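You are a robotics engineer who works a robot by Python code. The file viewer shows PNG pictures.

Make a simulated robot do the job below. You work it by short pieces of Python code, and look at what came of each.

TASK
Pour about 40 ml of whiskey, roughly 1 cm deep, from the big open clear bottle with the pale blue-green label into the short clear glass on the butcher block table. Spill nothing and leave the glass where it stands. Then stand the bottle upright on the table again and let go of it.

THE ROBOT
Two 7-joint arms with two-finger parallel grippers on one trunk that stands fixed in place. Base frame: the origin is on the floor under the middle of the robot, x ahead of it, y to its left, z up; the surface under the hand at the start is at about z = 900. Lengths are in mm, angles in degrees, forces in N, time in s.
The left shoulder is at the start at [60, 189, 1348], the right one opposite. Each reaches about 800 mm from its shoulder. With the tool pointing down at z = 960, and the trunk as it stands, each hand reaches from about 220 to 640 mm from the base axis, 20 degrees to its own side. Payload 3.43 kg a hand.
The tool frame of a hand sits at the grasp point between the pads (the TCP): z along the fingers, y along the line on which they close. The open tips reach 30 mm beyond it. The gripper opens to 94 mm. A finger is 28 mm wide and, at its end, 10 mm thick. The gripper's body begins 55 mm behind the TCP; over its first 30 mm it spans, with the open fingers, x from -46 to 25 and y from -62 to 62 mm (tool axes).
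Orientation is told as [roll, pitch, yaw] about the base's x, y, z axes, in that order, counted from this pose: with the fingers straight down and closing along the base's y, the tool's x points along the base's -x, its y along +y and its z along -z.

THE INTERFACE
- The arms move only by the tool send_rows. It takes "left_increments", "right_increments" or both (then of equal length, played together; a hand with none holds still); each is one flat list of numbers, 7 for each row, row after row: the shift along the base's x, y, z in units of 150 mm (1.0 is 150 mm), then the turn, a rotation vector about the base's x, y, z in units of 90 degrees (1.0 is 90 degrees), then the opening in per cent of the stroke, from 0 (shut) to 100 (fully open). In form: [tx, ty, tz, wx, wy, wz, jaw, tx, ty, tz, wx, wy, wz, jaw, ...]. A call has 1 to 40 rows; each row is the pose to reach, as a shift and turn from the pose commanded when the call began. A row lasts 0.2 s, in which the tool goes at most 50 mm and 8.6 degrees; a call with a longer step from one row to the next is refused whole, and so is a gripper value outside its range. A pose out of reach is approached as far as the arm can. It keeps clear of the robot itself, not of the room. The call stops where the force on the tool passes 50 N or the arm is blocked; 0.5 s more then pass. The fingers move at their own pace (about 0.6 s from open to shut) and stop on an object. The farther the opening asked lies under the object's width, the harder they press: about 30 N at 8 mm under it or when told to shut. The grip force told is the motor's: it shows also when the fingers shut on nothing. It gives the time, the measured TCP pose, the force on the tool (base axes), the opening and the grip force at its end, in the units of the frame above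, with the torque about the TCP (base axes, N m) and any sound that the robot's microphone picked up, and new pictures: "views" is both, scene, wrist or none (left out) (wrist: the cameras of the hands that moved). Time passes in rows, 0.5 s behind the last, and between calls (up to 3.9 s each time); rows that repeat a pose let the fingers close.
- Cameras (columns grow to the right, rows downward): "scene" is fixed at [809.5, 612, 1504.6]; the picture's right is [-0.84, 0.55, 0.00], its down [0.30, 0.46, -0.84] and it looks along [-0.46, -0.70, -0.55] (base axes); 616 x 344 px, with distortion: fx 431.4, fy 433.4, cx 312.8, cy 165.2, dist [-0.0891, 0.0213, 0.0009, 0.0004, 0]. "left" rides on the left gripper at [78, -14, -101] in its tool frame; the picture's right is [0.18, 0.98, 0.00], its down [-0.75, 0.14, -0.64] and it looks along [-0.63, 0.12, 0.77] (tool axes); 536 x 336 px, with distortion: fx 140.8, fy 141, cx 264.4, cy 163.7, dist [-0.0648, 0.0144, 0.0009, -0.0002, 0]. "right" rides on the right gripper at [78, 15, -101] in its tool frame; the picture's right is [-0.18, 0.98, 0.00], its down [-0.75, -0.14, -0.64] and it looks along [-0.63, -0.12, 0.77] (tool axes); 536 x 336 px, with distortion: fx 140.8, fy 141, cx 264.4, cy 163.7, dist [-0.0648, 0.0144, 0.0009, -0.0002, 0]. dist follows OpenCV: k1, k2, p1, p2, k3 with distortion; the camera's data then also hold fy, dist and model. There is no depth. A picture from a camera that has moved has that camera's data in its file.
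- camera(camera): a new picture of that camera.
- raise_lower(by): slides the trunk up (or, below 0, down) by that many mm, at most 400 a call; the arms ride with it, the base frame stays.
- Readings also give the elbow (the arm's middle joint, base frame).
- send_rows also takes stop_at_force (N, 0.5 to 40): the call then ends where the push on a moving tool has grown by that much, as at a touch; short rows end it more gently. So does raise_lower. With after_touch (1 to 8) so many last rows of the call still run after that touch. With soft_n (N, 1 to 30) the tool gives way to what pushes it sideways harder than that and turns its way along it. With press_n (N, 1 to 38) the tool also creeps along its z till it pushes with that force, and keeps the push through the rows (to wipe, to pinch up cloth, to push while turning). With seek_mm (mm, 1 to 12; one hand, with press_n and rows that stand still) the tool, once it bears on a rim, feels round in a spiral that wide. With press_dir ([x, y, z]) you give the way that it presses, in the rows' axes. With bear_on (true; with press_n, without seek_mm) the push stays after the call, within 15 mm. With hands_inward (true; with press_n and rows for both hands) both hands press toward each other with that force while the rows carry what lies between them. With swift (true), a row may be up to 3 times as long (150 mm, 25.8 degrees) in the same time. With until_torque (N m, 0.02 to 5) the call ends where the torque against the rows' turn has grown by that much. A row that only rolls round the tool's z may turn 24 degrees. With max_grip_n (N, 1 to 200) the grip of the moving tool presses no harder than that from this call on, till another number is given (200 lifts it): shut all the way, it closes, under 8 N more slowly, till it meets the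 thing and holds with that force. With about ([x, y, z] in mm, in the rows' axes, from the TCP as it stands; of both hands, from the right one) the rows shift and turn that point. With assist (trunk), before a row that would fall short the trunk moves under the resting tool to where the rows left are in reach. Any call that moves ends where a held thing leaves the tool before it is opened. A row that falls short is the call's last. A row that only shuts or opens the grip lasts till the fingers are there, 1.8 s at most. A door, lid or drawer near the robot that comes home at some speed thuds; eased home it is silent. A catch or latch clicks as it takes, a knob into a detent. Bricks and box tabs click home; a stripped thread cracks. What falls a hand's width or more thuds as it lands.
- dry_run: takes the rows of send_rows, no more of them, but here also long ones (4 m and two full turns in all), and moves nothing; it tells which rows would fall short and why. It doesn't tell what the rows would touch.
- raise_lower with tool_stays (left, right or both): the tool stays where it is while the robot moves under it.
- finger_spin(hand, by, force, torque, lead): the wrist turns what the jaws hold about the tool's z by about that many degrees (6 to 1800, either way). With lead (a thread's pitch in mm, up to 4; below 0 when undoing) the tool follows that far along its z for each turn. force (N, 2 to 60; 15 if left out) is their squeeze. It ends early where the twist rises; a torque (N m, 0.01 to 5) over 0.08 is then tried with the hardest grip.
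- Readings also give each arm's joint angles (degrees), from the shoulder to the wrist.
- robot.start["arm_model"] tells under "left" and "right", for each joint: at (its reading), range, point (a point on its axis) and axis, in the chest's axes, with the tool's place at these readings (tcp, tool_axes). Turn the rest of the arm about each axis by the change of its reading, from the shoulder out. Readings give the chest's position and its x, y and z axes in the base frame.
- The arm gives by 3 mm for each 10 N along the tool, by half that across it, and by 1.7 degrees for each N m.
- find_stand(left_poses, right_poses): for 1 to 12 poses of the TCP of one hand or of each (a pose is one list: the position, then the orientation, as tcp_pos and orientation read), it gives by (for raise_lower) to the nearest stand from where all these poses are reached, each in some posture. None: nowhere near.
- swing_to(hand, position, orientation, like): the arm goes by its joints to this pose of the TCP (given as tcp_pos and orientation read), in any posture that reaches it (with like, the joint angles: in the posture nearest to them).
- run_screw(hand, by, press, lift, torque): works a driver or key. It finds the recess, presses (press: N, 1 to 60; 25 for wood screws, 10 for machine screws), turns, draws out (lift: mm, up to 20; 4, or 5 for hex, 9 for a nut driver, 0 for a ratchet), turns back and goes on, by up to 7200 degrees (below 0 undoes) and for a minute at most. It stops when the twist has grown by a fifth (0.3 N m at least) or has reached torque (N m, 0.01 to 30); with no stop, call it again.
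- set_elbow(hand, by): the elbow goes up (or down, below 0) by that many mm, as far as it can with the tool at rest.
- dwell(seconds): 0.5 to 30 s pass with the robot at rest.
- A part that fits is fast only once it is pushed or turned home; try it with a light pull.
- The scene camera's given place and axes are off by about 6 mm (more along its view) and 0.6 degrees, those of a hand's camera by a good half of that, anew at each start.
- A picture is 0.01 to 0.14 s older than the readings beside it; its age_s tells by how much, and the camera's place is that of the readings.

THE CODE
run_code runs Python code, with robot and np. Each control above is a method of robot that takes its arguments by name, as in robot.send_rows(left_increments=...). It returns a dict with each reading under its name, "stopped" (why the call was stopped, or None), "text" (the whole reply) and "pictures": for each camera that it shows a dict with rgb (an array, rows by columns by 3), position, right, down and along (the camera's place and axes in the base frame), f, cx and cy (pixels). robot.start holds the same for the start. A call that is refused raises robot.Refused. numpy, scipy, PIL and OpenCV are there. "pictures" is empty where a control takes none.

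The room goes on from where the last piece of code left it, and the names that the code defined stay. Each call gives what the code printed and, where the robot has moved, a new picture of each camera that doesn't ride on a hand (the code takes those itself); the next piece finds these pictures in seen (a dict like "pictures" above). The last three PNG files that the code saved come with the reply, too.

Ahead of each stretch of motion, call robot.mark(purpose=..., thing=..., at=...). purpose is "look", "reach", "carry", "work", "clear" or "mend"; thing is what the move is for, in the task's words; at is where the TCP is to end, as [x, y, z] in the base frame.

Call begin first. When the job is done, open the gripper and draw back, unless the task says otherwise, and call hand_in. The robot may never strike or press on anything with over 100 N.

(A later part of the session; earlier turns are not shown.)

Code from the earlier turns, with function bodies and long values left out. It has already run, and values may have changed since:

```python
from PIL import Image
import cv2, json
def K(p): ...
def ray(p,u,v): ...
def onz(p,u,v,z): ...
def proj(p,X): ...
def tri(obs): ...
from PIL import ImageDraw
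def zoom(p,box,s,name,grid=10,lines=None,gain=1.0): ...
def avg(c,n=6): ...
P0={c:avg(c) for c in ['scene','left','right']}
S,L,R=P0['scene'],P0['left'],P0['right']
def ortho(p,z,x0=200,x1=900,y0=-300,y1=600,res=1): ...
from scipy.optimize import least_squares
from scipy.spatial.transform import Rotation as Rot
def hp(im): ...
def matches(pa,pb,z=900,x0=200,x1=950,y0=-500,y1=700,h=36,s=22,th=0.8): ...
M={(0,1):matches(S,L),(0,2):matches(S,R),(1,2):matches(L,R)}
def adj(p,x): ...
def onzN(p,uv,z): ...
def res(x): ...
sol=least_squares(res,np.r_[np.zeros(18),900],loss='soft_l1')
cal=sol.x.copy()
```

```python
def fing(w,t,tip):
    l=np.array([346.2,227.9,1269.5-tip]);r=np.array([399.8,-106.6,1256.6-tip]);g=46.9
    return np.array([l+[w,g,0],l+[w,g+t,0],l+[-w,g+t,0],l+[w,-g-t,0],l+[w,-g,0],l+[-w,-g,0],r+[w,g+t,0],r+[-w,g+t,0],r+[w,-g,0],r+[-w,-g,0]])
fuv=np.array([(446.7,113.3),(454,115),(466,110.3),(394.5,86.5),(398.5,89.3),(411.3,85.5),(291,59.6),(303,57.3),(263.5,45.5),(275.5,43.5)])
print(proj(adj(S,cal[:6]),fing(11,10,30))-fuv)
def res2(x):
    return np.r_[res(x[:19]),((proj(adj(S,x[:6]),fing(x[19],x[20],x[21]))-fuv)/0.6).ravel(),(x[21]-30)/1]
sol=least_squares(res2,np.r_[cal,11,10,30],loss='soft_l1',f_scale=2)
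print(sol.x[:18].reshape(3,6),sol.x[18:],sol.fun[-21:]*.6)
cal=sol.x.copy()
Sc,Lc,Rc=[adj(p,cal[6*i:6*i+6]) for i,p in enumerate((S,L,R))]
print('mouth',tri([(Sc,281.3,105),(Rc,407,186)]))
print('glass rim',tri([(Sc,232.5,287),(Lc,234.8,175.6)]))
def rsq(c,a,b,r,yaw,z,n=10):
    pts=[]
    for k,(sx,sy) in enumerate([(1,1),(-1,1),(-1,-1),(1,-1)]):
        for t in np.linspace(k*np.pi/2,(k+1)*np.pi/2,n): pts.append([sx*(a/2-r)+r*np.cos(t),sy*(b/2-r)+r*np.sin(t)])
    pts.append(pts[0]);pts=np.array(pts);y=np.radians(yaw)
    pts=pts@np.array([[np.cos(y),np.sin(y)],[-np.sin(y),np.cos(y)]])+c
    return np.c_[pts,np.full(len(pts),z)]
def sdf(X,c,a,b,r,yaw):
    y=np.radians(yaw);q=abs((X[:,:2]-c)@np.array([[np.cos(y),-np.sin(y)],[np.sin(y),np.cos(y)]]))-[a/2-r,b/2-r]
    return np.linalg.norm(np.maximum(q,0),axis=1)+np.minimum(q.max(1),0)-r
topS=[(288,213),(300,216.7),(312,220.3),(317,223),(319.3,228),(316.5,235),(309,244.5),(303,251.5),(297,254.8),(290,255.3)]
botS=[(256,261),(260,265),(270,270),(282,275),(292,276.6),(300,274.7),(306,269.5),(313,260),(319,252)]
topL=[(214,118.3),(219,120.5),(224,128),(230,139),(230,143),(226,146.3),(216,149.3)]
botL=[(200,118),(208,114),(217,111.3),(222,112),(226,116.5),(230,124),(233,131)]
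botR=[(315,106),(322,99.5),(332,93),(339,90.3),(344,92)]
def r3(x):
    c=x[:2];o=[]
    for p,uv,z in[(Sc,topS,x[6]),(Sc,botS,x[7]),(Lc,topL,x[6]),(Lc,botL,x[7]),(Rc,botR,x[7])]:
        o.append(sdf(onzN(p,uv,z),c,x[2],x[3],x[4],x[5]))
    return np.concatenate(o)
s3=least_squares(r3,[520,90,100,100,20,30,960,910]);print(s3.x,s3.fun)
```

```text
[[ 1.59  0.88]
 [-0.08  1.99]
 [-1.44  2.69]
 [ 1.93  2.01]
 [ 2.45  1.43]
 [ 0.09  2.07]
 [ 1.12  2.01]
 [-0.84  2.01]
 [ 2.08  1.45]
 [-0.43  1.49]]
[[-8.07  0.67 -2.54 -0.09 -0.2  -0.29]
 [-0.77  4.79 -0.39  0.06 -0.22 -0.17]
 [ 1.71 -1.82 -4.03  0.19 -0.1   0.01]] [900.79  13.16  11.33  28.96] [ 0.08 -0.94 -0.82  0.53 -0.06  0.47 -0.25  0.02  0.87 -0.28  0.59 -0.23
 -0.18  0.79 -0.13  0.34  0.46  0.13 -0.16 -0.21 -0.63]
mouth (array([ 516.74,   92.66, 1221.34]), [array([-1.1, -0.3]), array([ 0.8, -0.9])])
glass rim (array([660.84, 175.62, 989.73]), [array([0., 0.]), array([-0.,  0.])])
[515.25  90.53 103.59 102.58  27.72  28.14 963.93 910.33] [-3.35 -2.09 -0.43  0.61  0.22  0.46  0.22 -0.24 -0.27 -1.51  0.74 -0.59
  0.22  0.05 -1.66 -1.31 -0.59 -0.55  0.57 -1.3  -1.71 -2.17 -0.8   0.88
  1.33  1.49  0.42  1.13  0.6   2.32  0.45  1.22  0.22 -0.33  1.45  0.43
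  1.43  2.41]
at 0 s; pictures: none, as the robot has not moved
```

```python
def circ(c,r,z,n=48):
    t=np.linspace(0,2*np.pi,n);return np.c_[c[0]+r*np.cos(t),c[1]+r*np.sin(t),np.full(n,z)]
B=np.array([516,91.5])
for z in range(1100,1231,10): 
    print(z,proj(Sc,[*B,z])[0], 'mm/px',round((np.r_[B,z]-Sc['position'])@Sc['along']/431.4,3))
zoom(Sc,(256,92,310,172),14,'a.png',gain=1.5,grid=5)
G=np.array([660.8,175.6])
zoom(Sc,(196,90,336,344),6,'b.png',gain=1.3,lines=[circ(G,41,989.7),circ(G,37,901),rsq(B,108,108,29,28,901),rsq(B,108,108,29,28,1100),circ(B,15,1221)])
AM=robot.start['arm_model']
CH=np.array([1.5,0.3,1347.8])
def fk(h,q,dz=0,pts=False):
    m=AM[h];T=np.eye(4);Ps=[]
    for i in range(7):
        a=np.array(m['axis'][i]);a=a/np.linalg.norm(a);p=np.array(m['point'][i])
        Ps.append(T[:3,:3]@p+T[:3,3])
        Rm=Rot.from_rotvec(a*np.radians(q[i]-m['at'][i])).as_matrix();A=np.eye(4);A[:3,:3]=Rm;A[:3,3]=p-Rm@p;T=T@A
    o=CH+[0,0,dz]
    pos=T[:3,:3]@np.array(m['tcp'])+T[:3,3]+o;Rm=T[:3,:3]@np.array(m['tool_axes']).T
    return (pos,Rm,np.array(Ps)+o) if pts else (pos,Rm)
R0=np.diag([-1.,1,-1])
def o2R(o): return Rot.from_euler('xyz',o,degrees=True).as_matrix()@R0
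def R2o(Rm): return Rot.from_matrix(Rm@R0.T).as_euler('xyz',degrees=True)
def ik(h,pos,Rm,q0,dz=0):
    rg=np.array(AM[h]['range']);q0=np.clip(q0,rg[:,0]+1,rg[:,1]-1)
    def f(q):
        p,r=fk(h,q,dz);return np.r_[p-pos,np.degrees(Rot.from_matrix(r@Rm.T).as_rotvec())*4,(q-q0)*0.01]
    s=least_squares(f,q0,bounds=(rg[:,0],rg[:,1]));return s.x,np.linalg.norm(s.fun[:6])
def bframe(phi,th):
    return Rot.from_euler('ZY',[phi,th],degrees=True).as_matrix()  # columns f,l,a
RL=np.array([[0,0,1],[-1,0,0],[0,-1,0.]]).T  # tool x=a, z=-l
RR=np.array([[0,0,1],[1,0,0],[0,1,0.]]).T
print(np.linalg.det(RL),np.linalg.det(RR))
print('table edge',onz(Sc,490,255,901),onz(Sc,300,118,901))
for dz in (0,-80,-150):
    print('dz',dz)
    q,e=ik('left',np.r_[B,1158],bframe(28,0)@RL,np.array([10,20,20,90,-80,-80,-100.]),dz);print('grasp',q,e)
    q2,e=ik('left',np.r_[B,1158],bframe(28,0)@RL,np.array([10,20,20,90,80,-80,100.]),dz);print('grasp',q2,e)
```

```text
1100 [283.51 171.14] mm/px 1.659
1110 [283.26 166.1 ] mm/px 1.646
1120 [283.01 160.97] mm/px 1.634
1130 [282.75 155.77] mm/px 1.621
1140 [282.49 150.48] mm/px 1.608
1150 [282.23 145.12] mm/px 1.595
1160 [281.96 139.66] mm/px 1.583
1170 [281.69 134.12] mm/px 1.57
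1180 [281.42 128.5 ] mm/px 1.557
1190 [281.14 122.78] mm/px 1.544
1200 [280.86 116.97] mm/px 1.531
1210 [280.58 111.08] mm/px 1.519
1220 [280.3  105.08] mm/px 1.506
1230 [280.01  99.  ] mm/px 1.493
1.0 1.0
table edge [187.75 307.63 901.  ] [ 188.72 -385.89  901.  ]
dz 0
grasp [  13.09   49.13   41.91   76.79  -75.41  -86.88 -168.16] 0.002639188757607902
grasp [ 12.48  76.73 -12.28 117.72 -70.67 -91.49 172.  ] 34.72315971083984
dz -80
grasp [  13.1    34.61   41.28   86.1   -75.79  -85.43 -162.49] 0.002484575212498386
grasp [ 12.15  64.32 -12.28 127.55 -68.96 -92.11 172.  ] 49.78420874476826
dz -150
grasp [  13.1    24.2    37.9    92.41  -76.49  -83.63 -155.2 ] 0.002286480321769639
grasp [ 11.6   54.27 -12.29 134.1  -66.65 -92.8  172.  ] 70.26680342261794
at 0 s; pictures: a.png, b.png
```

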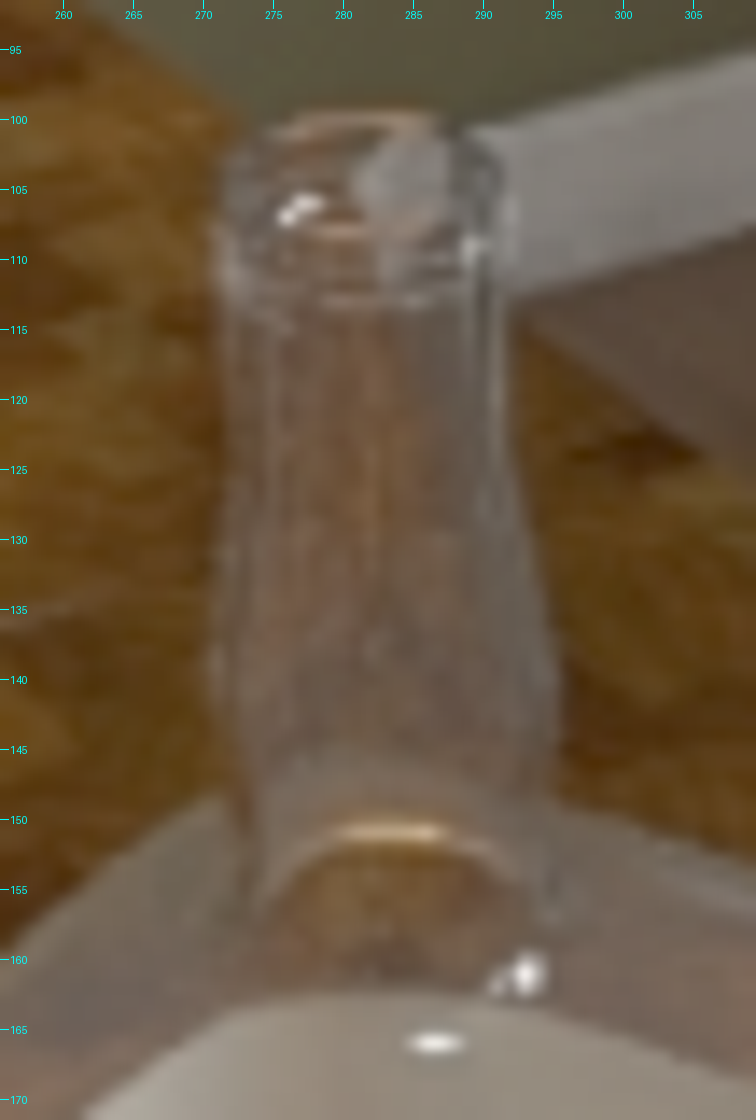

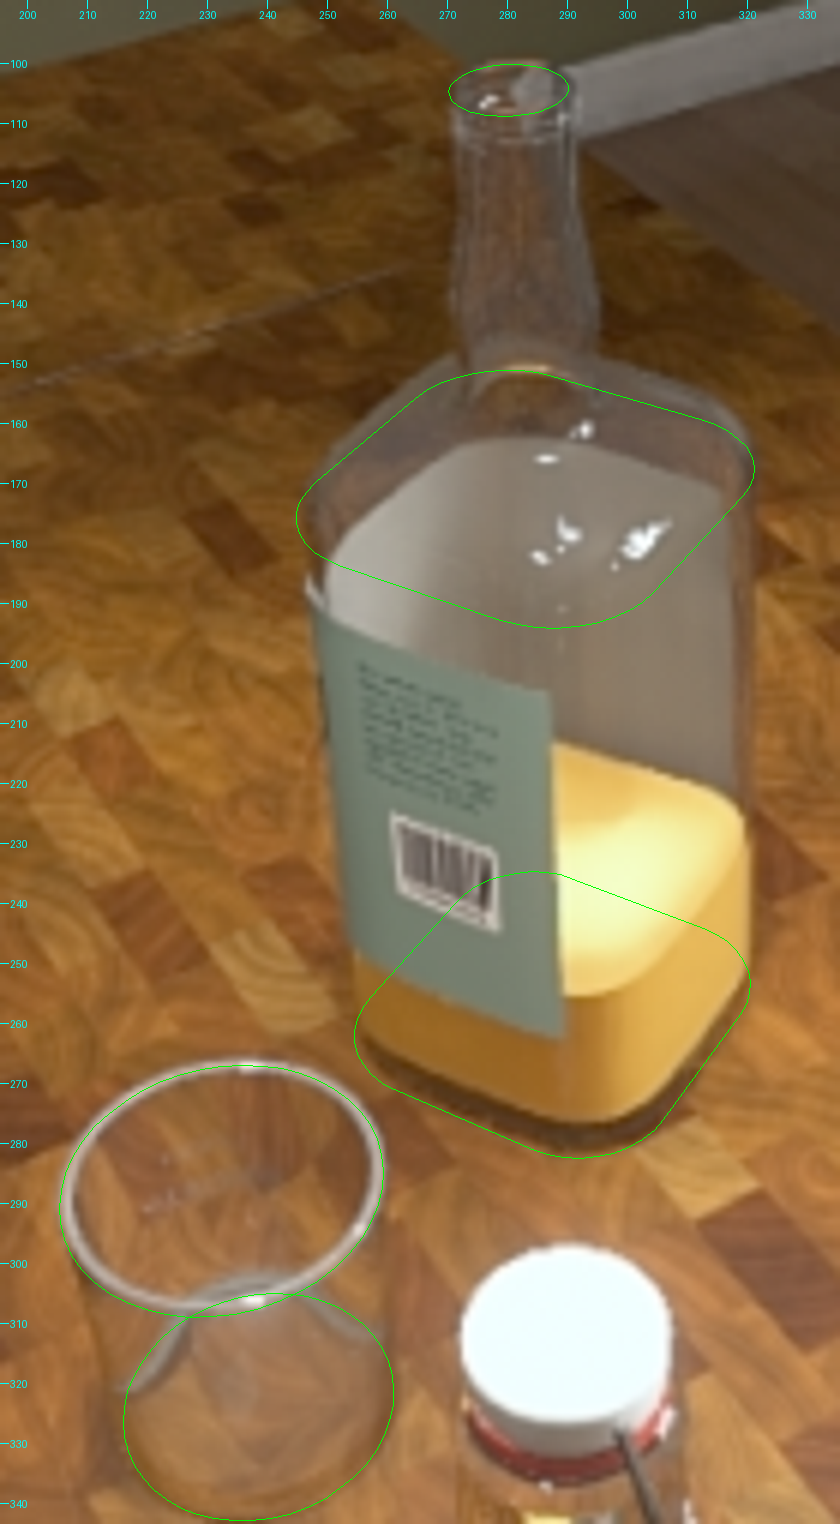

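```python
B=np.array([514.8,91.5]);ZT=901
g=np.arange(-54,54.1,1.5);aa=np.arange(9.25,320.5,1.5)
F_,L_,A_=np.meshgrid(g,g,aa,indexing='ij');V=np.c_[F_.ravel(),L_.ravel(),A_.ravel()]
V=V+np.random.default_rng(0).uniform(-.75,.75,V.shape)
hw=np.interp(V[:,2],[0,195,205,215,225,233,255,288,321],[51,51,47,36,19,14,16.5,12,11.5])
rr=hw*np.interp(V[:,2],[0,195,230,321],[.54,.54,1,1])
q=abs(V[:,:2])-(hw-rr)[:,None];ins=np.linalg.norm(np.maximum(q,0),axis=1)+np.minimum(q.max(1),0)-rr<0
V=V[ins];dv=1.5**3/1000
print('cap',len(V)*dv,'liq',(V[:,2]<63).sum()*dv)
for th in range(88,108,1):
    Rb=bframe(0,th);z=V@Rb[2]
    lip=np.array([11.5,0,320.5])@Rb[2];sill=max(lip,np.array([14,0,233])@Rb[2])
    print(th,round((z<lip).sum()*dv),round((z<sill).sum()*dv))
def bpose(phi,th,ref,X):
    Rb=bframe(phi,th);return X-Rb@np.array(ref,float),Rb
for dz in (-60,-120):
  for phi in (28,15):
    print('dz,phi',dz,phi)
    o,Rb=bpose(phi,98,[11.5,0,320.5],np.r_[G,1008]-12*bframe(phi,0)[:,0]);Fc=o+Rb@[54,0,45];print('fulcrum',Fc)
    ql=np.array([13,34,41,86,-75,-85,-160.]);qr=np.array([-10,34,41,86,75,-85,160.])
    for th in (0,30,60,90,100):
        o,Rb=bpose(phi,th,[54,0,45],Fc)
        ql,el=ik('left',o+Rb@[0,-10,255],Rb@RL,ql,dz);qr,er=ik('right',o+Rb@[69,-10,45],Rb@RR,qr,dz)
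        print(th,ql.round(),round(el,1),qr.round(),round(er,1))
```

```text
cap 2053.14075 liq 531.44775
88 913 913
89 833 833
90 755 755
91 676 676
92 598 610
93 520 567
94 443 523
95 367 479
96 294 436
97 224 394
98 163 353
99 119 313
100 85 277
101 60 248
102 40 223
103 26 203
104 15 185
105 8 171
106 3 158
107 0 147
dz,phi -60 28
fulcrum [ 404.1    39.11 1004.26]
0 [  -1.  -11.   78.  105.  -61.  -86. -172.] 0.0 [  -8.   98.  -12.   52.  164. -115.  172.] 414.1
30 [   9.    9.   64.   88.  -72.  -84. -132.] 0.0 [  -6.   98.  -12.   61.  164. -115.  172.] 435.1
60 [ 14.  38.  49.  69. -77. -84. -96.] 0.0 [  -6.   99.  -12.   68.  164. -115.  172.] 474.6
90 [ 15.  69.  33.  50. -79. -84. -62.] 0.0 [ -11.  100.  -12.   78.  164. -115.  172.] 527.2
100 [ 16.  79.  27.  44. -79. -84. -51.] 0.0 [ -15.  101.  -12.   82.  164. -115.  172.] 546.0
dz,phi -60 15
fulcrum [ 379.97  100.35 1004.26]
0 [  22.    1.   66.  105.  -97.  -91. -172.] 0.0 [-12.  92. -12. 101. -87. -89. 172.] 45.5
30 [  19.   21.   51.   88.  -94.  -92. -129.] 0.0 [-12.  92. -12. 117. -78. -91. 172.] 124.6
60 [ 18.  48.  36.  67. -93. -92. -91.] 0.0 [-10.  94. -12. 132. -73. -94. 172.] 202.9
90 [ 18.  81.  18.  45. -92. -92. -54.] 0.0 [ -1.  99. -11. 147. -74. -96. 172.] 275.3
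100 [ 18.  93.  11.  36. -92. -92. -40.] 0.0 [  4. 100.  -4. 147. -75. -95. 172.] 297.1
dz,phi -120 28
fulcrum [ 404.1    39.11 1004.26]
0 [  -1.   -3.   47.  126.  -61.  -86. -172.] 0.0 [  -8.   89.  -12.   62.  164. -115.  172.] 413.7
30 [   9.   14.   36.  110.  -72.  -84. -131.] 0.0 [  -6.   90.  -12.   70.  164. -115.  172.] 434.3
60 [ 14.  38.  28.  90. -77. -84. -96.] 0.0 [  -6.   91.  -12.   77.  164. -115.  172.] 473.3
90 [ 15.  63.  20.  71. -79. -84. -64.] 0.0 [ -12.   93.  -12.   87.  164. -115.  172.] 525.0
100 [ 16.  71.  17.  65. -79. -85. -54.] 0.0 [ -16.   95.  -12.   92.  164. -115.  172.] 543.2
dz,phi -120 15
fulcrum [ 379.97  100.35 1004.26]
0 [  22.    2.   44.  122.  -96.  -91. -168.] 0.0 [-12.  83. -12. 110. -87. -90. 172.] 47.2
30 [  19.   21.   32.  103.  -94.  -92. -126.] 0.0 [-12.  84. -12. 125. -78. -93. 172.] 125.9
60 [ 18.  45.  22.  82. -93. -92. -89.] 0.0 [-10.  88. -12. 140. -75. -97. 172.] 202.1
90 [ 18.  72.  12.  61. -93. -92. -55.] 0.0 [  -3.   93.   -2.  147.  -78. -102.  172.] 271.5
100 [ 18.  81.   9.  54. -92. -92. -44.] 0.0 [   1.   94.    5.  147.  -79. -102.  172.] 293.0
at 0 s; pictures: none, as the robot has not moved
```

```python
for dz in (-100,-160):
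  for phi in (28,18):
    print('dz,phi',dz,phi)
    o,Rb=bpose(phi,95,[11.5,0,320.5],np.r_[G,1015]-10*bframe(phi,0)[:,0]);Fc=o+Rb@[54,0,45];print('fulcrum',Fc)
    ql=np.array([13,34,41,86,-75,-85,-160.]);qr=ql.copy()
    for th in (0,30,60,95):
        o,Rb=bpose(phi,th,[54,0,45],Fc)
        ql,el=ik('left',o+Rb@[0,-10,255],Rb@RL,ql,dz);qr,er=ik('right',o+Rb@[69,-10,45],Rb@RR,qr,dz)
        print(th,ql.round(),round(el,1),qr.round(),round(er,1))
def rows(p0,R_0,poses):
    out=[]
    for p,Rm,j in poses:
        out+=list((np.array(p)-p0)/150)+list(np.degrees(Rot.from_matrix(Rm@R_0.T).as_rotvec())/90)+[float(j)]
    return [float(v) for v in out]
cmd={h:(np.array(robot.start[h+'_tcp_pos']),o2R(robot.start[h+'_orientation'])) for h in('left','right')}
Rg=bframe(28,0)@RL
print(R2o(Rg),np.degrees(Rot.from_matrix(Rg@cmd['left'][1].T).as_rotvec()))
print(robot.dry_run(left_increments=rows(*cmd['left'],[(np.r_[B,1157]-100*Rg[:,2],Rg,100),(np.r_[B,1157],Rg,100)]))['text'])
```

```text
dz,phi -100 28
fulcrum [406.37  40.32 996.67]
0 [  -0.   -7.   62.  116.  -62.  -86. -172.] 0.0 [  -6.   77.   24.   50. -110. -100. -153.] 0.0
30 [   9.   12.   50.   99.  -72.  -84. -132.] 0.0 [  -6.   80.   21.   52. -110. -100. -124.] 0.0
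60 [ 14.  38.  38.  80. -77. -84. -96.] 0.0 [  -5.   81.   18.   55. -111. -100.  -96.] 0.0
95 [ 16.  70.  25.  58. -79. -84. -58.] 0.0 [  -5.   81.   16.   59. -111.  -99.  -64.] 0.0
dz,phi -100 18
fulcrum [386.75  86.55 996.67]
0 [  17.    1.   54.  117.  -89.  -90. -172.] 0.0 [ -11.   68.   33.   60.  -97.  -92. -162.] 0.0
30 [  17.   20.   41.   99.  -89.  -90. -129.] 0.0 [ -10.   71.   30.   63.  -97.  -92. -133.] 0.0
60 [ 18.  45.  29.  78. -90. -90. -92.] 0.0 [ -10.   73.   27.   66.  -97.  -92. -105.] 0.0
95 [ 18.  79.  14.  53. -90. -90. -51.] 0.0 [-10.  74.  24.  70. -98. -92. -72.] 0.0
dz,phi -160 28
fulcrum [406.37  40.32 996.67]
0 [  -0.   -6.   40.  130.  -62.  -83. -166.] 0.0 [  -6.   64.   28.   58. -110. -101. -153.] 0.0
30 [   9.   12.   30.  113.  -73.  -82. -127.] 0.0 [  -6.   67.   25.   60. -110. -100. -124.] 0.0
60 [ 14.  36.  23.  93. -77. -83. -93.] 0.0 [  -5.   68.   22.   63. -111. -100.  -96.] 0.0
95 [ 16.  63.  16.  73. -79. -84. -58.] 0.0 [  -5.   69.   20.   68. -111.  -99.  -63.] 0.0
dz,phi -160 18
fulcrum [386.75  86.55 996.67]
0 [  17.   -3.   40.  127.  -89.  -90. -163.] 0.0 [ -11.   56.   36.   68.  -97.  -93. -160.] 0.0
30 [  17.   16.   29.  107.  -90.  -90. -122.] 0.0 [ -10.   58.   32.   71.  -97.  -92. -132.] 0.0
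60 [ 18.  40.  21.  86. -90. -90. -87.] 0.0 [ -10.   60.   30.   74.  -97.  -92. -104.] 0.0
95 [ 18.  69.  12.  64. -90. -90. -50.] 0.0 [-10.  61.  27.  78. -98. -92. -71.] 0.0
solution.py:74: UserWarning: Gimbal lock detected. Setting third angle to zero since it is not possible to uniquely determine all angles.
[-118.   90.    0.] [-89.23  53.72  89.48]
left hand would fall short: row 1, 2 (row 1: joint 6 at its end (1 is at the shoulder); short by 133.0 mm and 106.0 degrees; another posture of the arm reaches the last pose; with assist the robot looks for a place from which the rows are in reach)
at 0 s; pictures: scene
```

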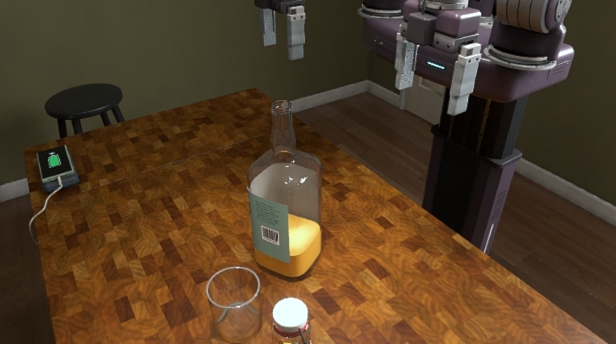

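```python
import warnings;warnings.filterwarnings('ignore')
DZ=-150
pre=np.r_[B,1157-DZ]-105*Rg[:,2]
q0=np.array(robot.start['left_joint angles'])
q1,e=ik('left',pre,Rg,np.array([20,5,10,120,-95,-90,-135.]));print(pre,q1,e)
for s in np.linspace(0,1,9):
    p,r,ps=fk('left',q0+(q1-q0)*s,0,True);print(p.round(),r[:,2],ps[5].round())
print(o2R([-118,90,0])-Rg)
```

```text
[ 465.51  184.21 1307.  ] [  29.7    32.21   21.07  107.12  -91.6   -90.56 -160.35] 0.0013557229334813514
[ 345.  227. 1272.] [ 0.  0. -1.] [ 345.  227. 1477.]
[ 402.  269. 1261.] [ 0.23  0.13 -0.97] [ 356.  243. 1459.]
[ 457.  294. 1260.] [ 0.45  0.16 -0.88] [ 365.  260. 1441.]
[ 502.  298. 1264.] [ 0.64  0.1  -0.76] [ 372.  278. 1421.]
[ 534.  285. 1269.] [ 0.77 -0.05 -0.64] [ 376.  296. 1400.]
[ 547.  258. 1275.] [ 0.82 -0.27 -0.5 ] [ 378.  314. 1378.]
[ 538.  227. 1282.] [ 0.78 -0.51 -0.36] [ 378.  332. 1355.]
[ 510.  200. 1292.] [ 0.66 -0.73 -0.19] [ 375.  349. 1331.]
[ 466.  184. 1307.] [ 0.47 -0.88 -0.  ] [ 369.  365. 1307.]
[[-0.  0.  0.]
 [ 0. -0.  0.]
 [ 0. -0.  0.]]
at 0 s; pictures: none, as the robot has not moved
```

```python
def show(r,hs=('left','right')):
    print('t',r['time_s'],'stopped',r['stopped'],'chest',r.get('chest position'),{k:v for k,v in r.items() if 'sound' in k})
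    for h in hs:
        if h+'_tcp_pos' in r: print(h,*[r.get(h+'_'+k) for k in('tcp_pos','orientation','force','torque','finger_gap','grasp_force','joint angles')])
robot.mark(purpose='reach',thing='whiskey bottle',at=[514.8,91.5,1157])
r=robot.swing_to(hand='left',position=pre.tolist(),orientation=[-118,90,0],like=q1.tolist());show(r)
P1={c:avg(c,4) for c in ['scene','left']}
r=robot.raise_lower(by=DZ);print(r['text'])
P2={c:avg(c,4) for c in ['scene','left','right']};r2=r
zoom(P1['left'],(0,0,536,336),3,'a.png',grid=50)
zoom(P2['left'],(0,0,536,336),3,'b.png',grid=50)
```

```text
t 3.8 stopped None chest [1.9, 0.7, 1347.8] {}
left [465.6, 184.7, 1306.4] [113.3, 89.7, -128.6] [0.5, 0.9, -0.9] [-0.02, 0.02, 0.03] 93.7 0.0 [29.7, 28.3, 27.2, 103.7, -91.6, -90.7, -159.1]
right [399.6, -106.1, 1256.9] [0.0, 0.1, 0.1] [-0.8, -1.5, -0.4] [-0.01, 0.02, 0.04] 93.9 0.0 [-13.7, 14.6, 8.7, 112.5, 0.0, 44.3, 13.7]
time_s: 6.3
left_tcp_pos: [464.5, 183.4, 1158.0]
left_orientation: [113.6, 89.7, -128.3]
left_force: [-0.4, 0.6, 0.1]
left_torque: [0.0, 0.0, -0.02]
left_finger_gap: 93.7
left_grasp_force: 0.1
left_joint angles: [29.7, 30.5, 23.4, 106.3, -91.6, -90.7, -160.0]
left_elbow: [257.6, 302.8, 1400.7]
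right_tcp_pos: [400.2, -106.2, 1108.1]
right_orientation: [0.0, 0.1, 0.1]
right_force: [-0.3, 0.2, -0.4]
right_torque: [0.0, 0.01, 0.01]
right_finger_gap: 93.9
right_grasp_force: 0.0
right_joint angles: [-13.7, 13.7, 10.6, 111.5, 0.0, 44.3, 13.7]
right_elbow: [191.9, -153.4, 1483.5]
trunk travel left (down, up): [-770.0, 220.0]
chest position: [1.8, 1.1, 1197.5]
chest axes: [[1.0, 0.0, -0.0012], [0.0, 1.0, -0.0006], [0.0012, 0.0006, 1.0]]
at 6 s; pictures: scene, a.png, b.png
```

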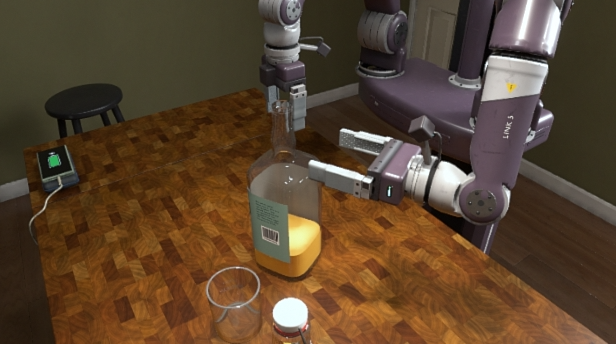

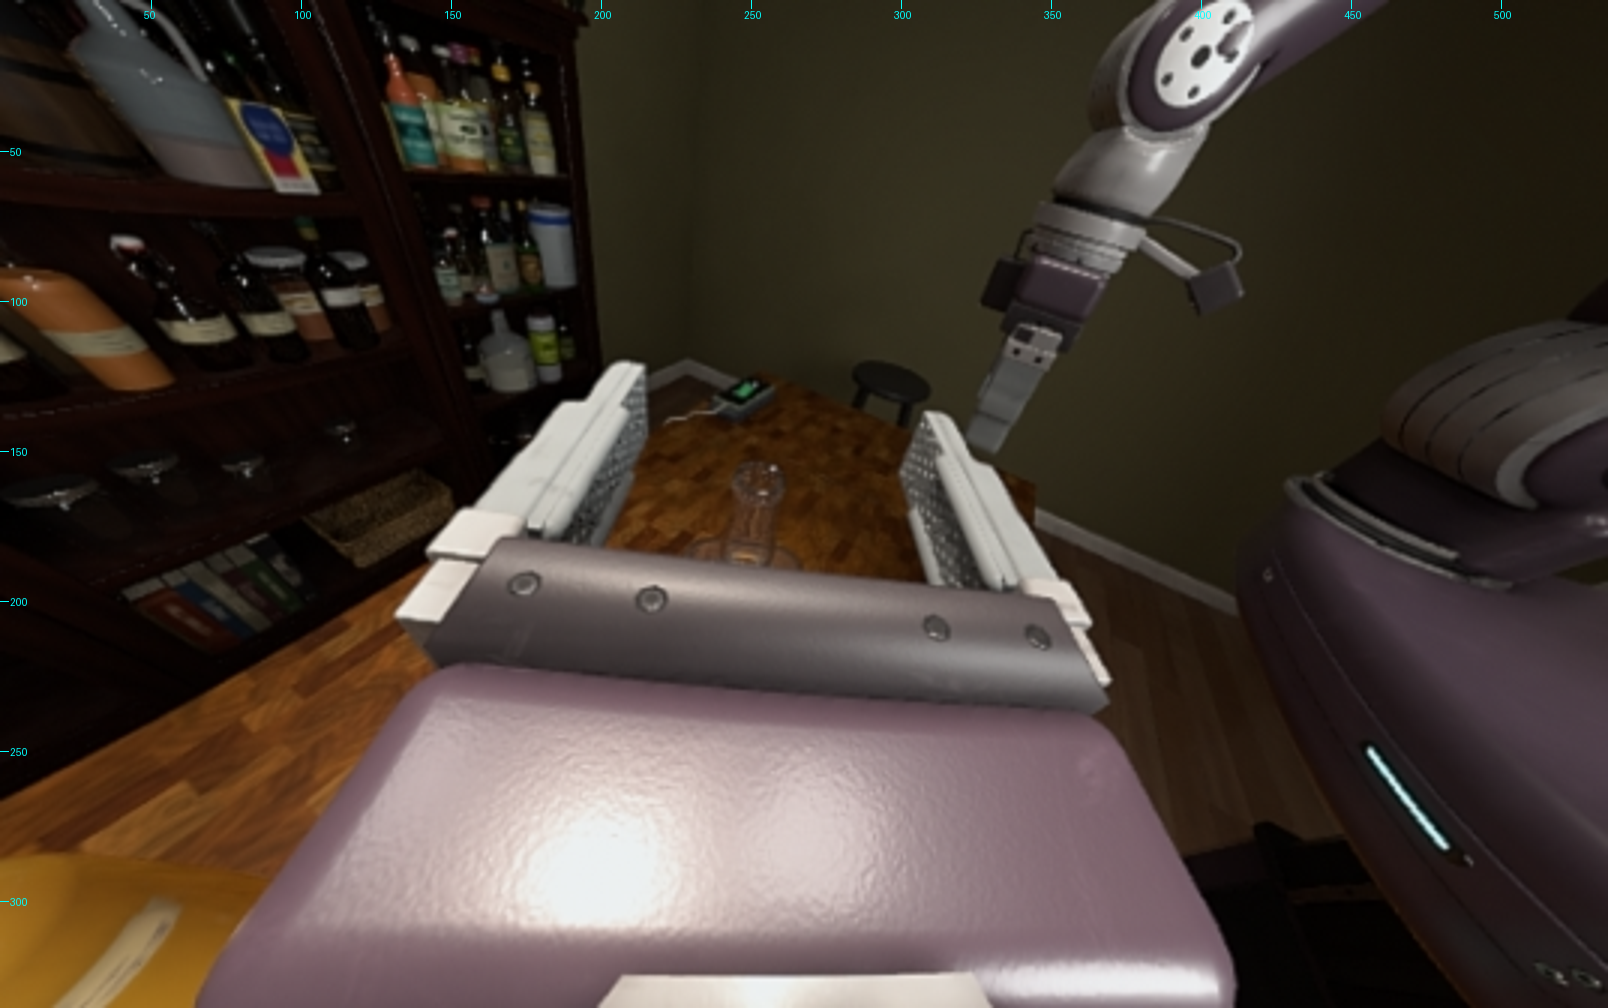

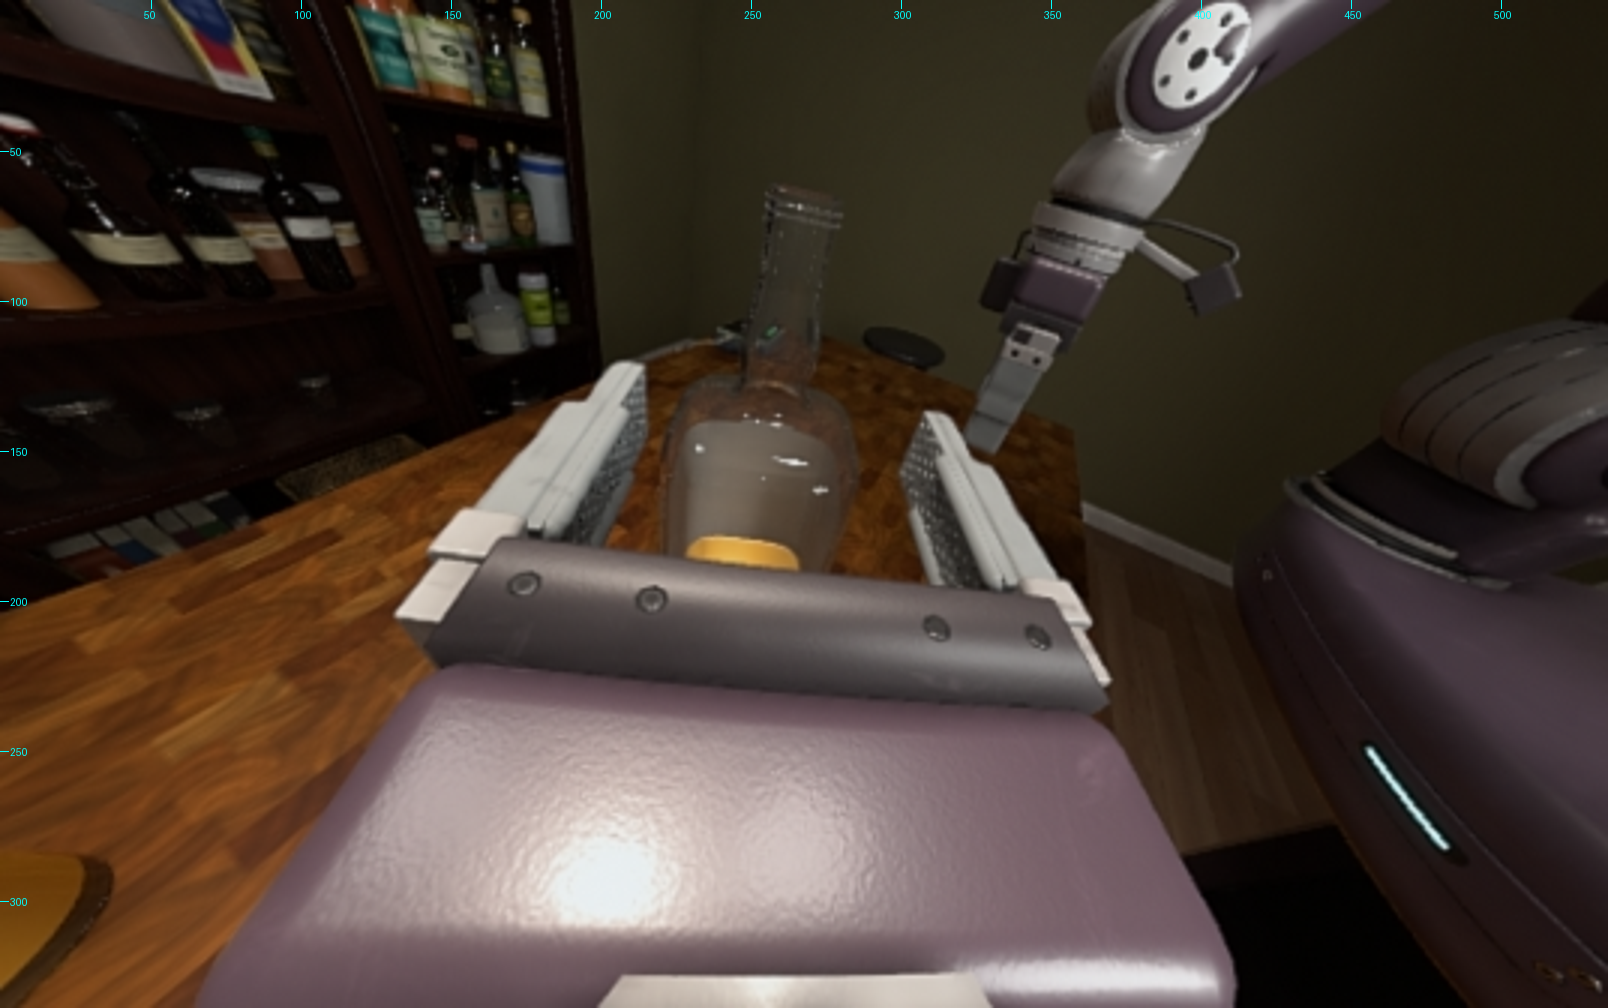

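```python
def CR(p): return np.array([p['right'],p['down'],p['along']]).T
def fix(c,p):
    i=['scene','left','right'].index(c);x=cal[6*i:6*i+6];T=CR(p)@CR(P0[c]).T
    return adj(p,np.r_[T@x[:3],T@x[3:]])
prof=[(320.5,15.5),(305,15.5),(290,15.7),(275,17.7),(256,20),(234,17.5)]
def blines(o,Rb):
    Ls=[circ([0,0],r,a) for a,r in prof]+[rsq([0,0],107,107,29,0,a) for a in(0,196)]
    return [l@Rb.T+o for l in Ls]
Ls=blines(np.r_[B,ZT],bframe(28,0))
zoom(fix('left',P2['left']),(205,50,305,195),9,'a.png',gain=1.8,lines=Ls)
zoom(P2['left'],(205,50,305,195),9,'b.png',gain=1.8,lines=Ls[:1])
zoom(fix('right',P2['right']),(0,0,536,336),3,'c.png',grid=50,lines=Ls+[circ(G,41,989.7),circ(G,37,901)])
```

```text
at 6 s; pictures: a.png, b.png, c.png
```

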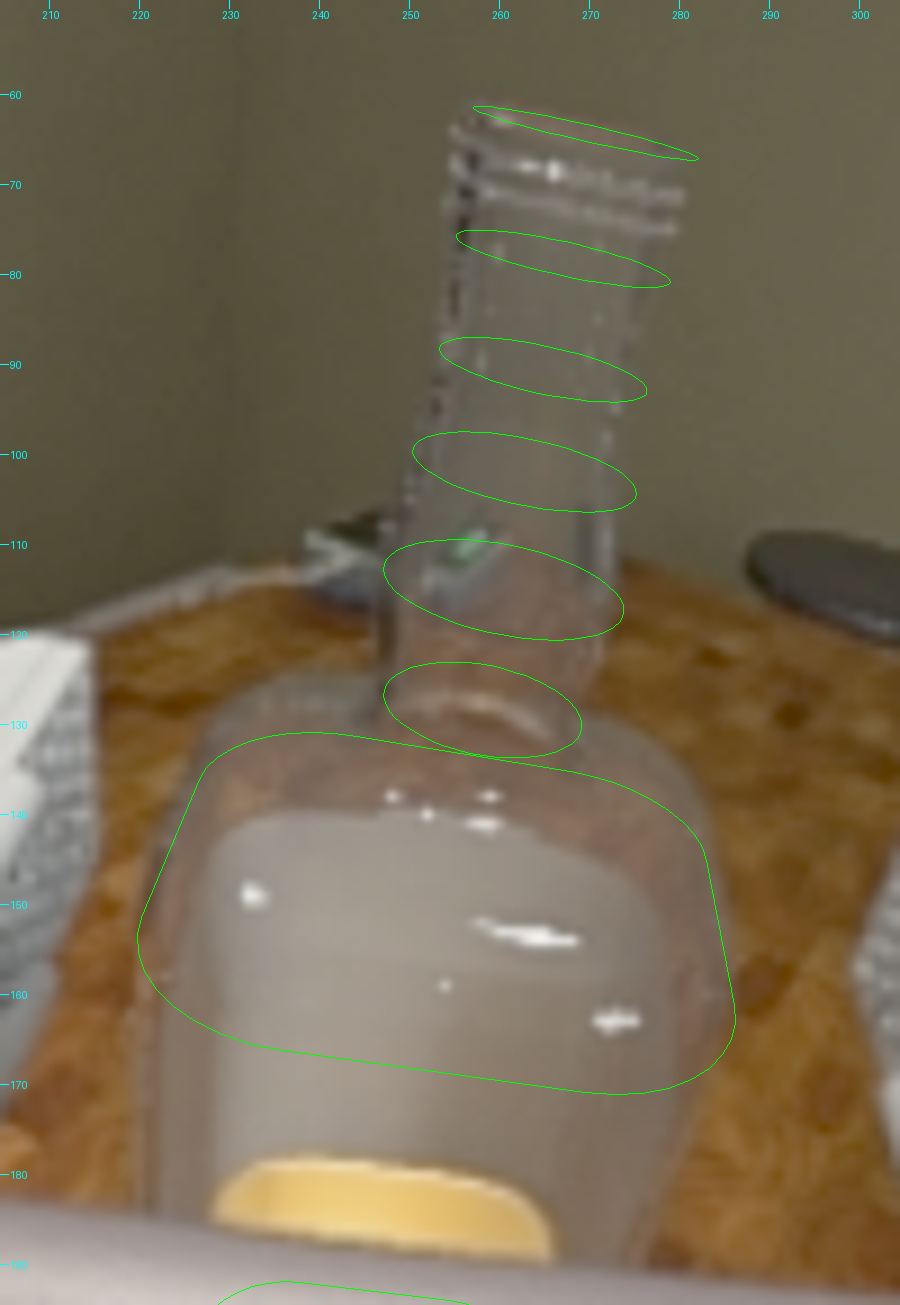

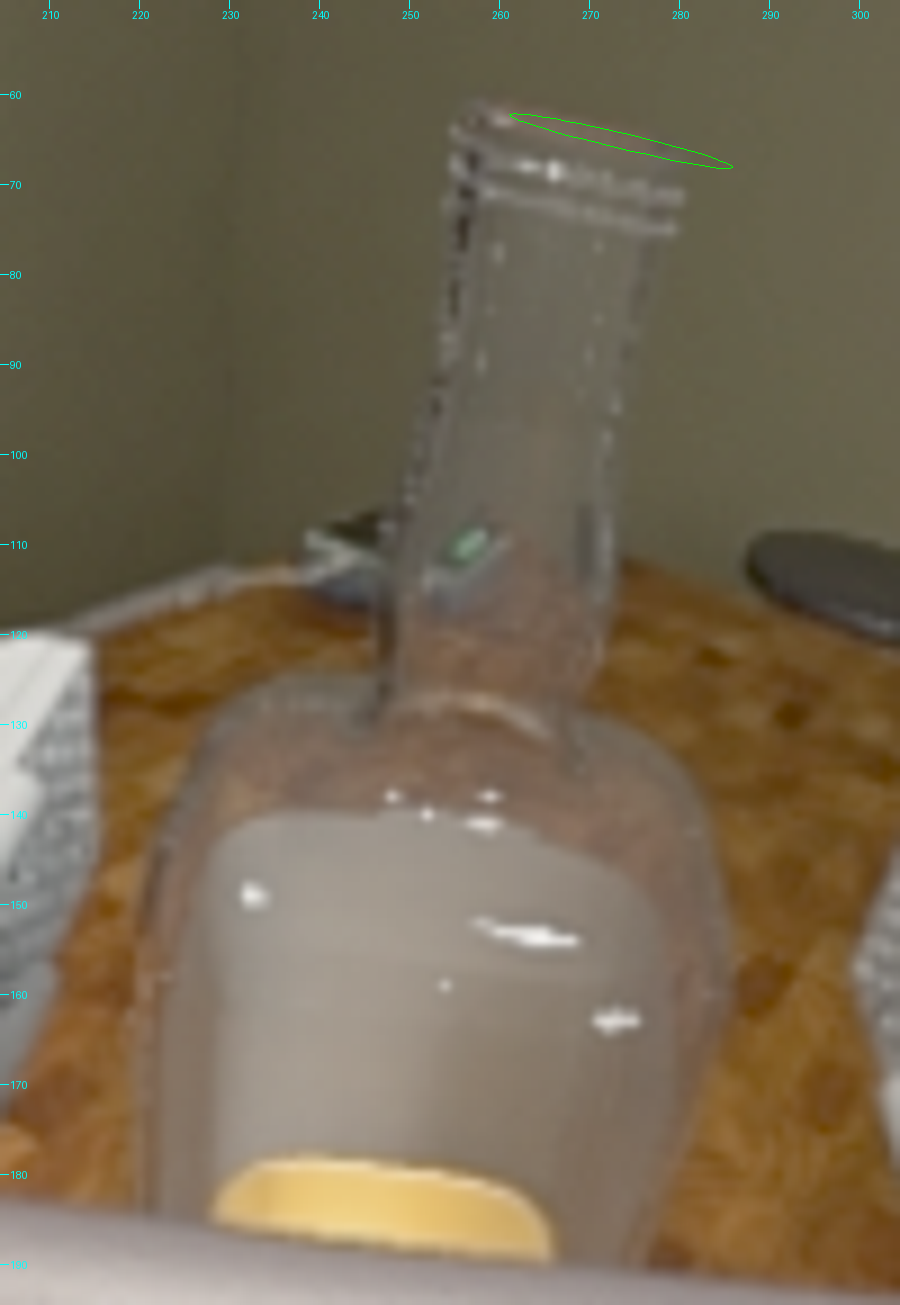

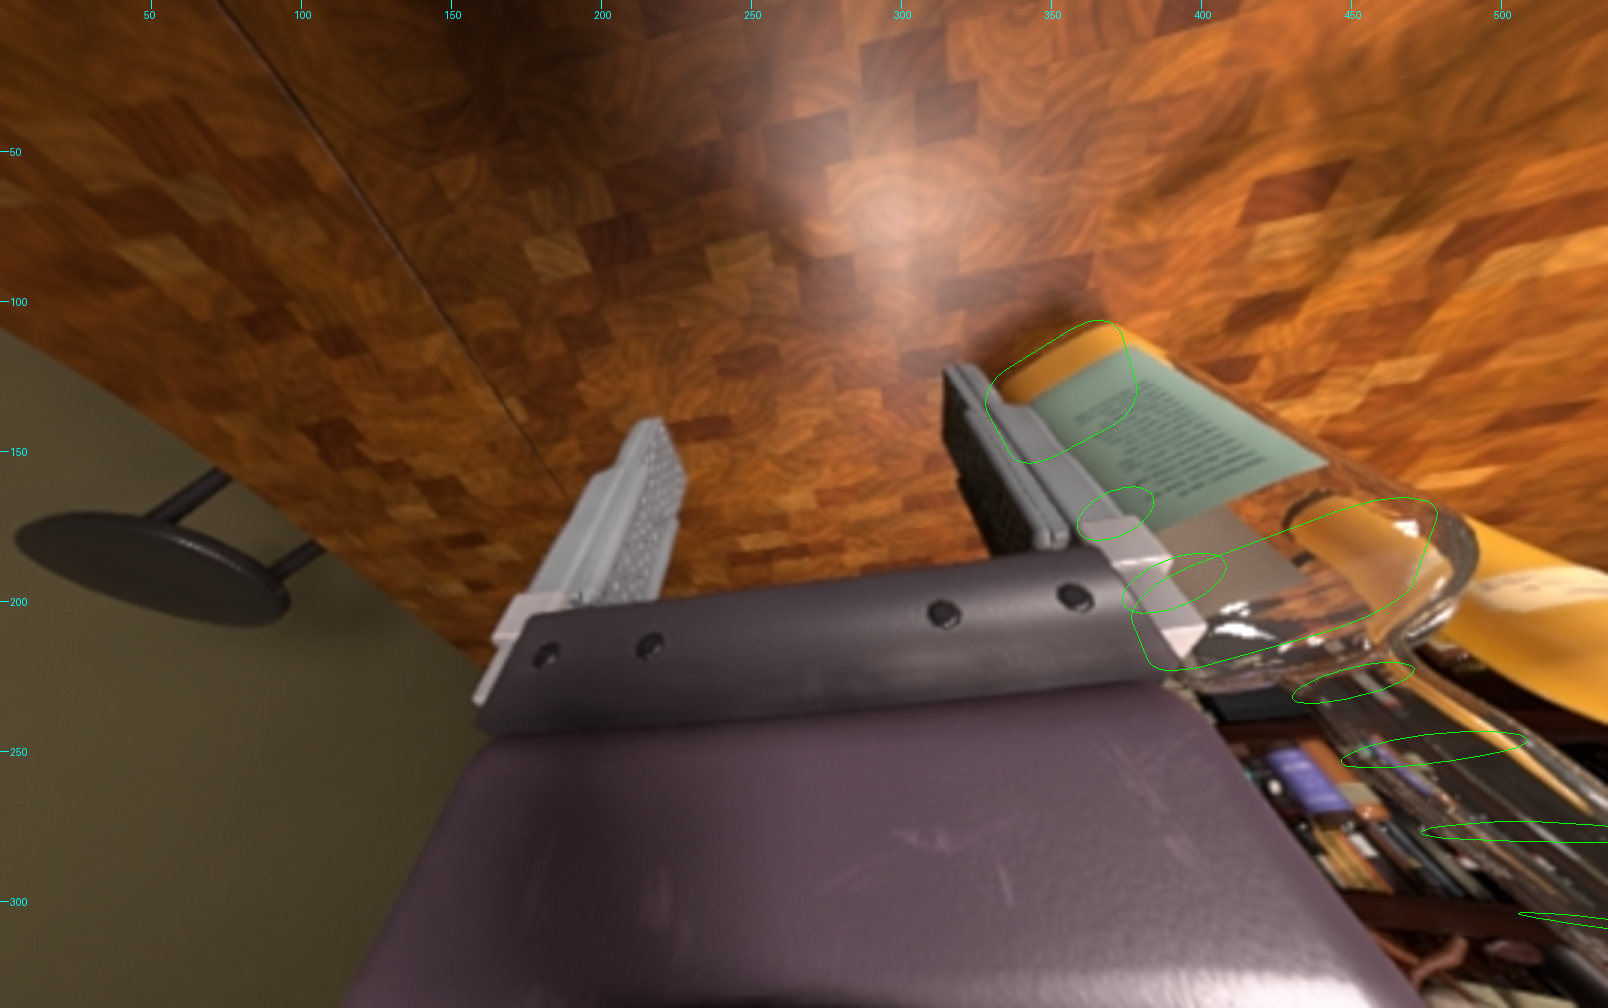

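```python
B=np.array([515.8,92.0])
def meas(r,h): return np.array(r[h+'_tcp_pos']),o2R(r[h+'_orientation'])
def ss(t): return t*t*(3-2*t)
def interp(a,b,n,j0,j1=None,ease=ss):
    j1=j0 if j1 is None else j1
    w=Rot.from_matrix(b[1]@a[1].T).as_rotvec();o=[]
    for i in range(1,n+1):
        s=ease(i/n);o.append((a[0]+(b[0]-a[0])*s,Rot.from_rotvec(w*s).as_matrix()@a[1],j0+(j1-j0)*i/n))
    return o
LOG=[]
def go(left=None,right=None,dry=False,**kw):
    a={}
    if left: a['left_increments']=rows(*cmd['left'],left)
    if right: a['right_increments']=rows(*cmd['right'],right)
    if dry: return robot.dry_run(**a)
    r=robot.send_rows(**a,**kw);LOG.append(r)
    for h,p in(('left',left),('right',right)):
        if p: cmd[h]=(p[-1][0],p[-1][1]) if not r['stopped'] else meas(r,h)
    return r
cmd={h:meas(r2,h) for h in('left','right')}
gp=(np.r_[B,1152]-5*Rg[:,2],Rg)
path=interp(cmd['left'],gp,7,100,62)+[(*gp,50),(*gp,0),(*gp,0)]
print(go(left=path,dry=True)['text'])
r=go(left=path);show(r,['left']);print(cmd['left'][0],meas(r,'left')[1]-Rg);r3_=r
P3={c:avg(c,4) for c in ['scene','left']}
zoom(fix('left',P3['left']),(150,0,400,200),5,'a.png',gain=1.6,lines=blines(np.r_[B,ZT],bframe(28,0)))
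zoom(P3['scene'],(200,70,400,300),5,'b.png',gain=1.3)
```

```text
every row is in reach
t 9.3 stopped None chest [1.9, 1.0, 1197.5] {}
left [513.2, 97.2, 1151.0] [-33.4, 89.9, 84.5] [-2.3, 0.5, 0.5] [-0.01, 0.02, 0.01] 42.1 29.7 [13.9, 32.6, 23.6, 102.6, -76.9, -84.9, -159.5]
[ 513.45   96.41 1152.  ] [[-0. -0. -0.]
 [-0.  0. -0.]
 [-0. -0. -0.]]
at 9 s; pictures: scene, a.png, b.png
```

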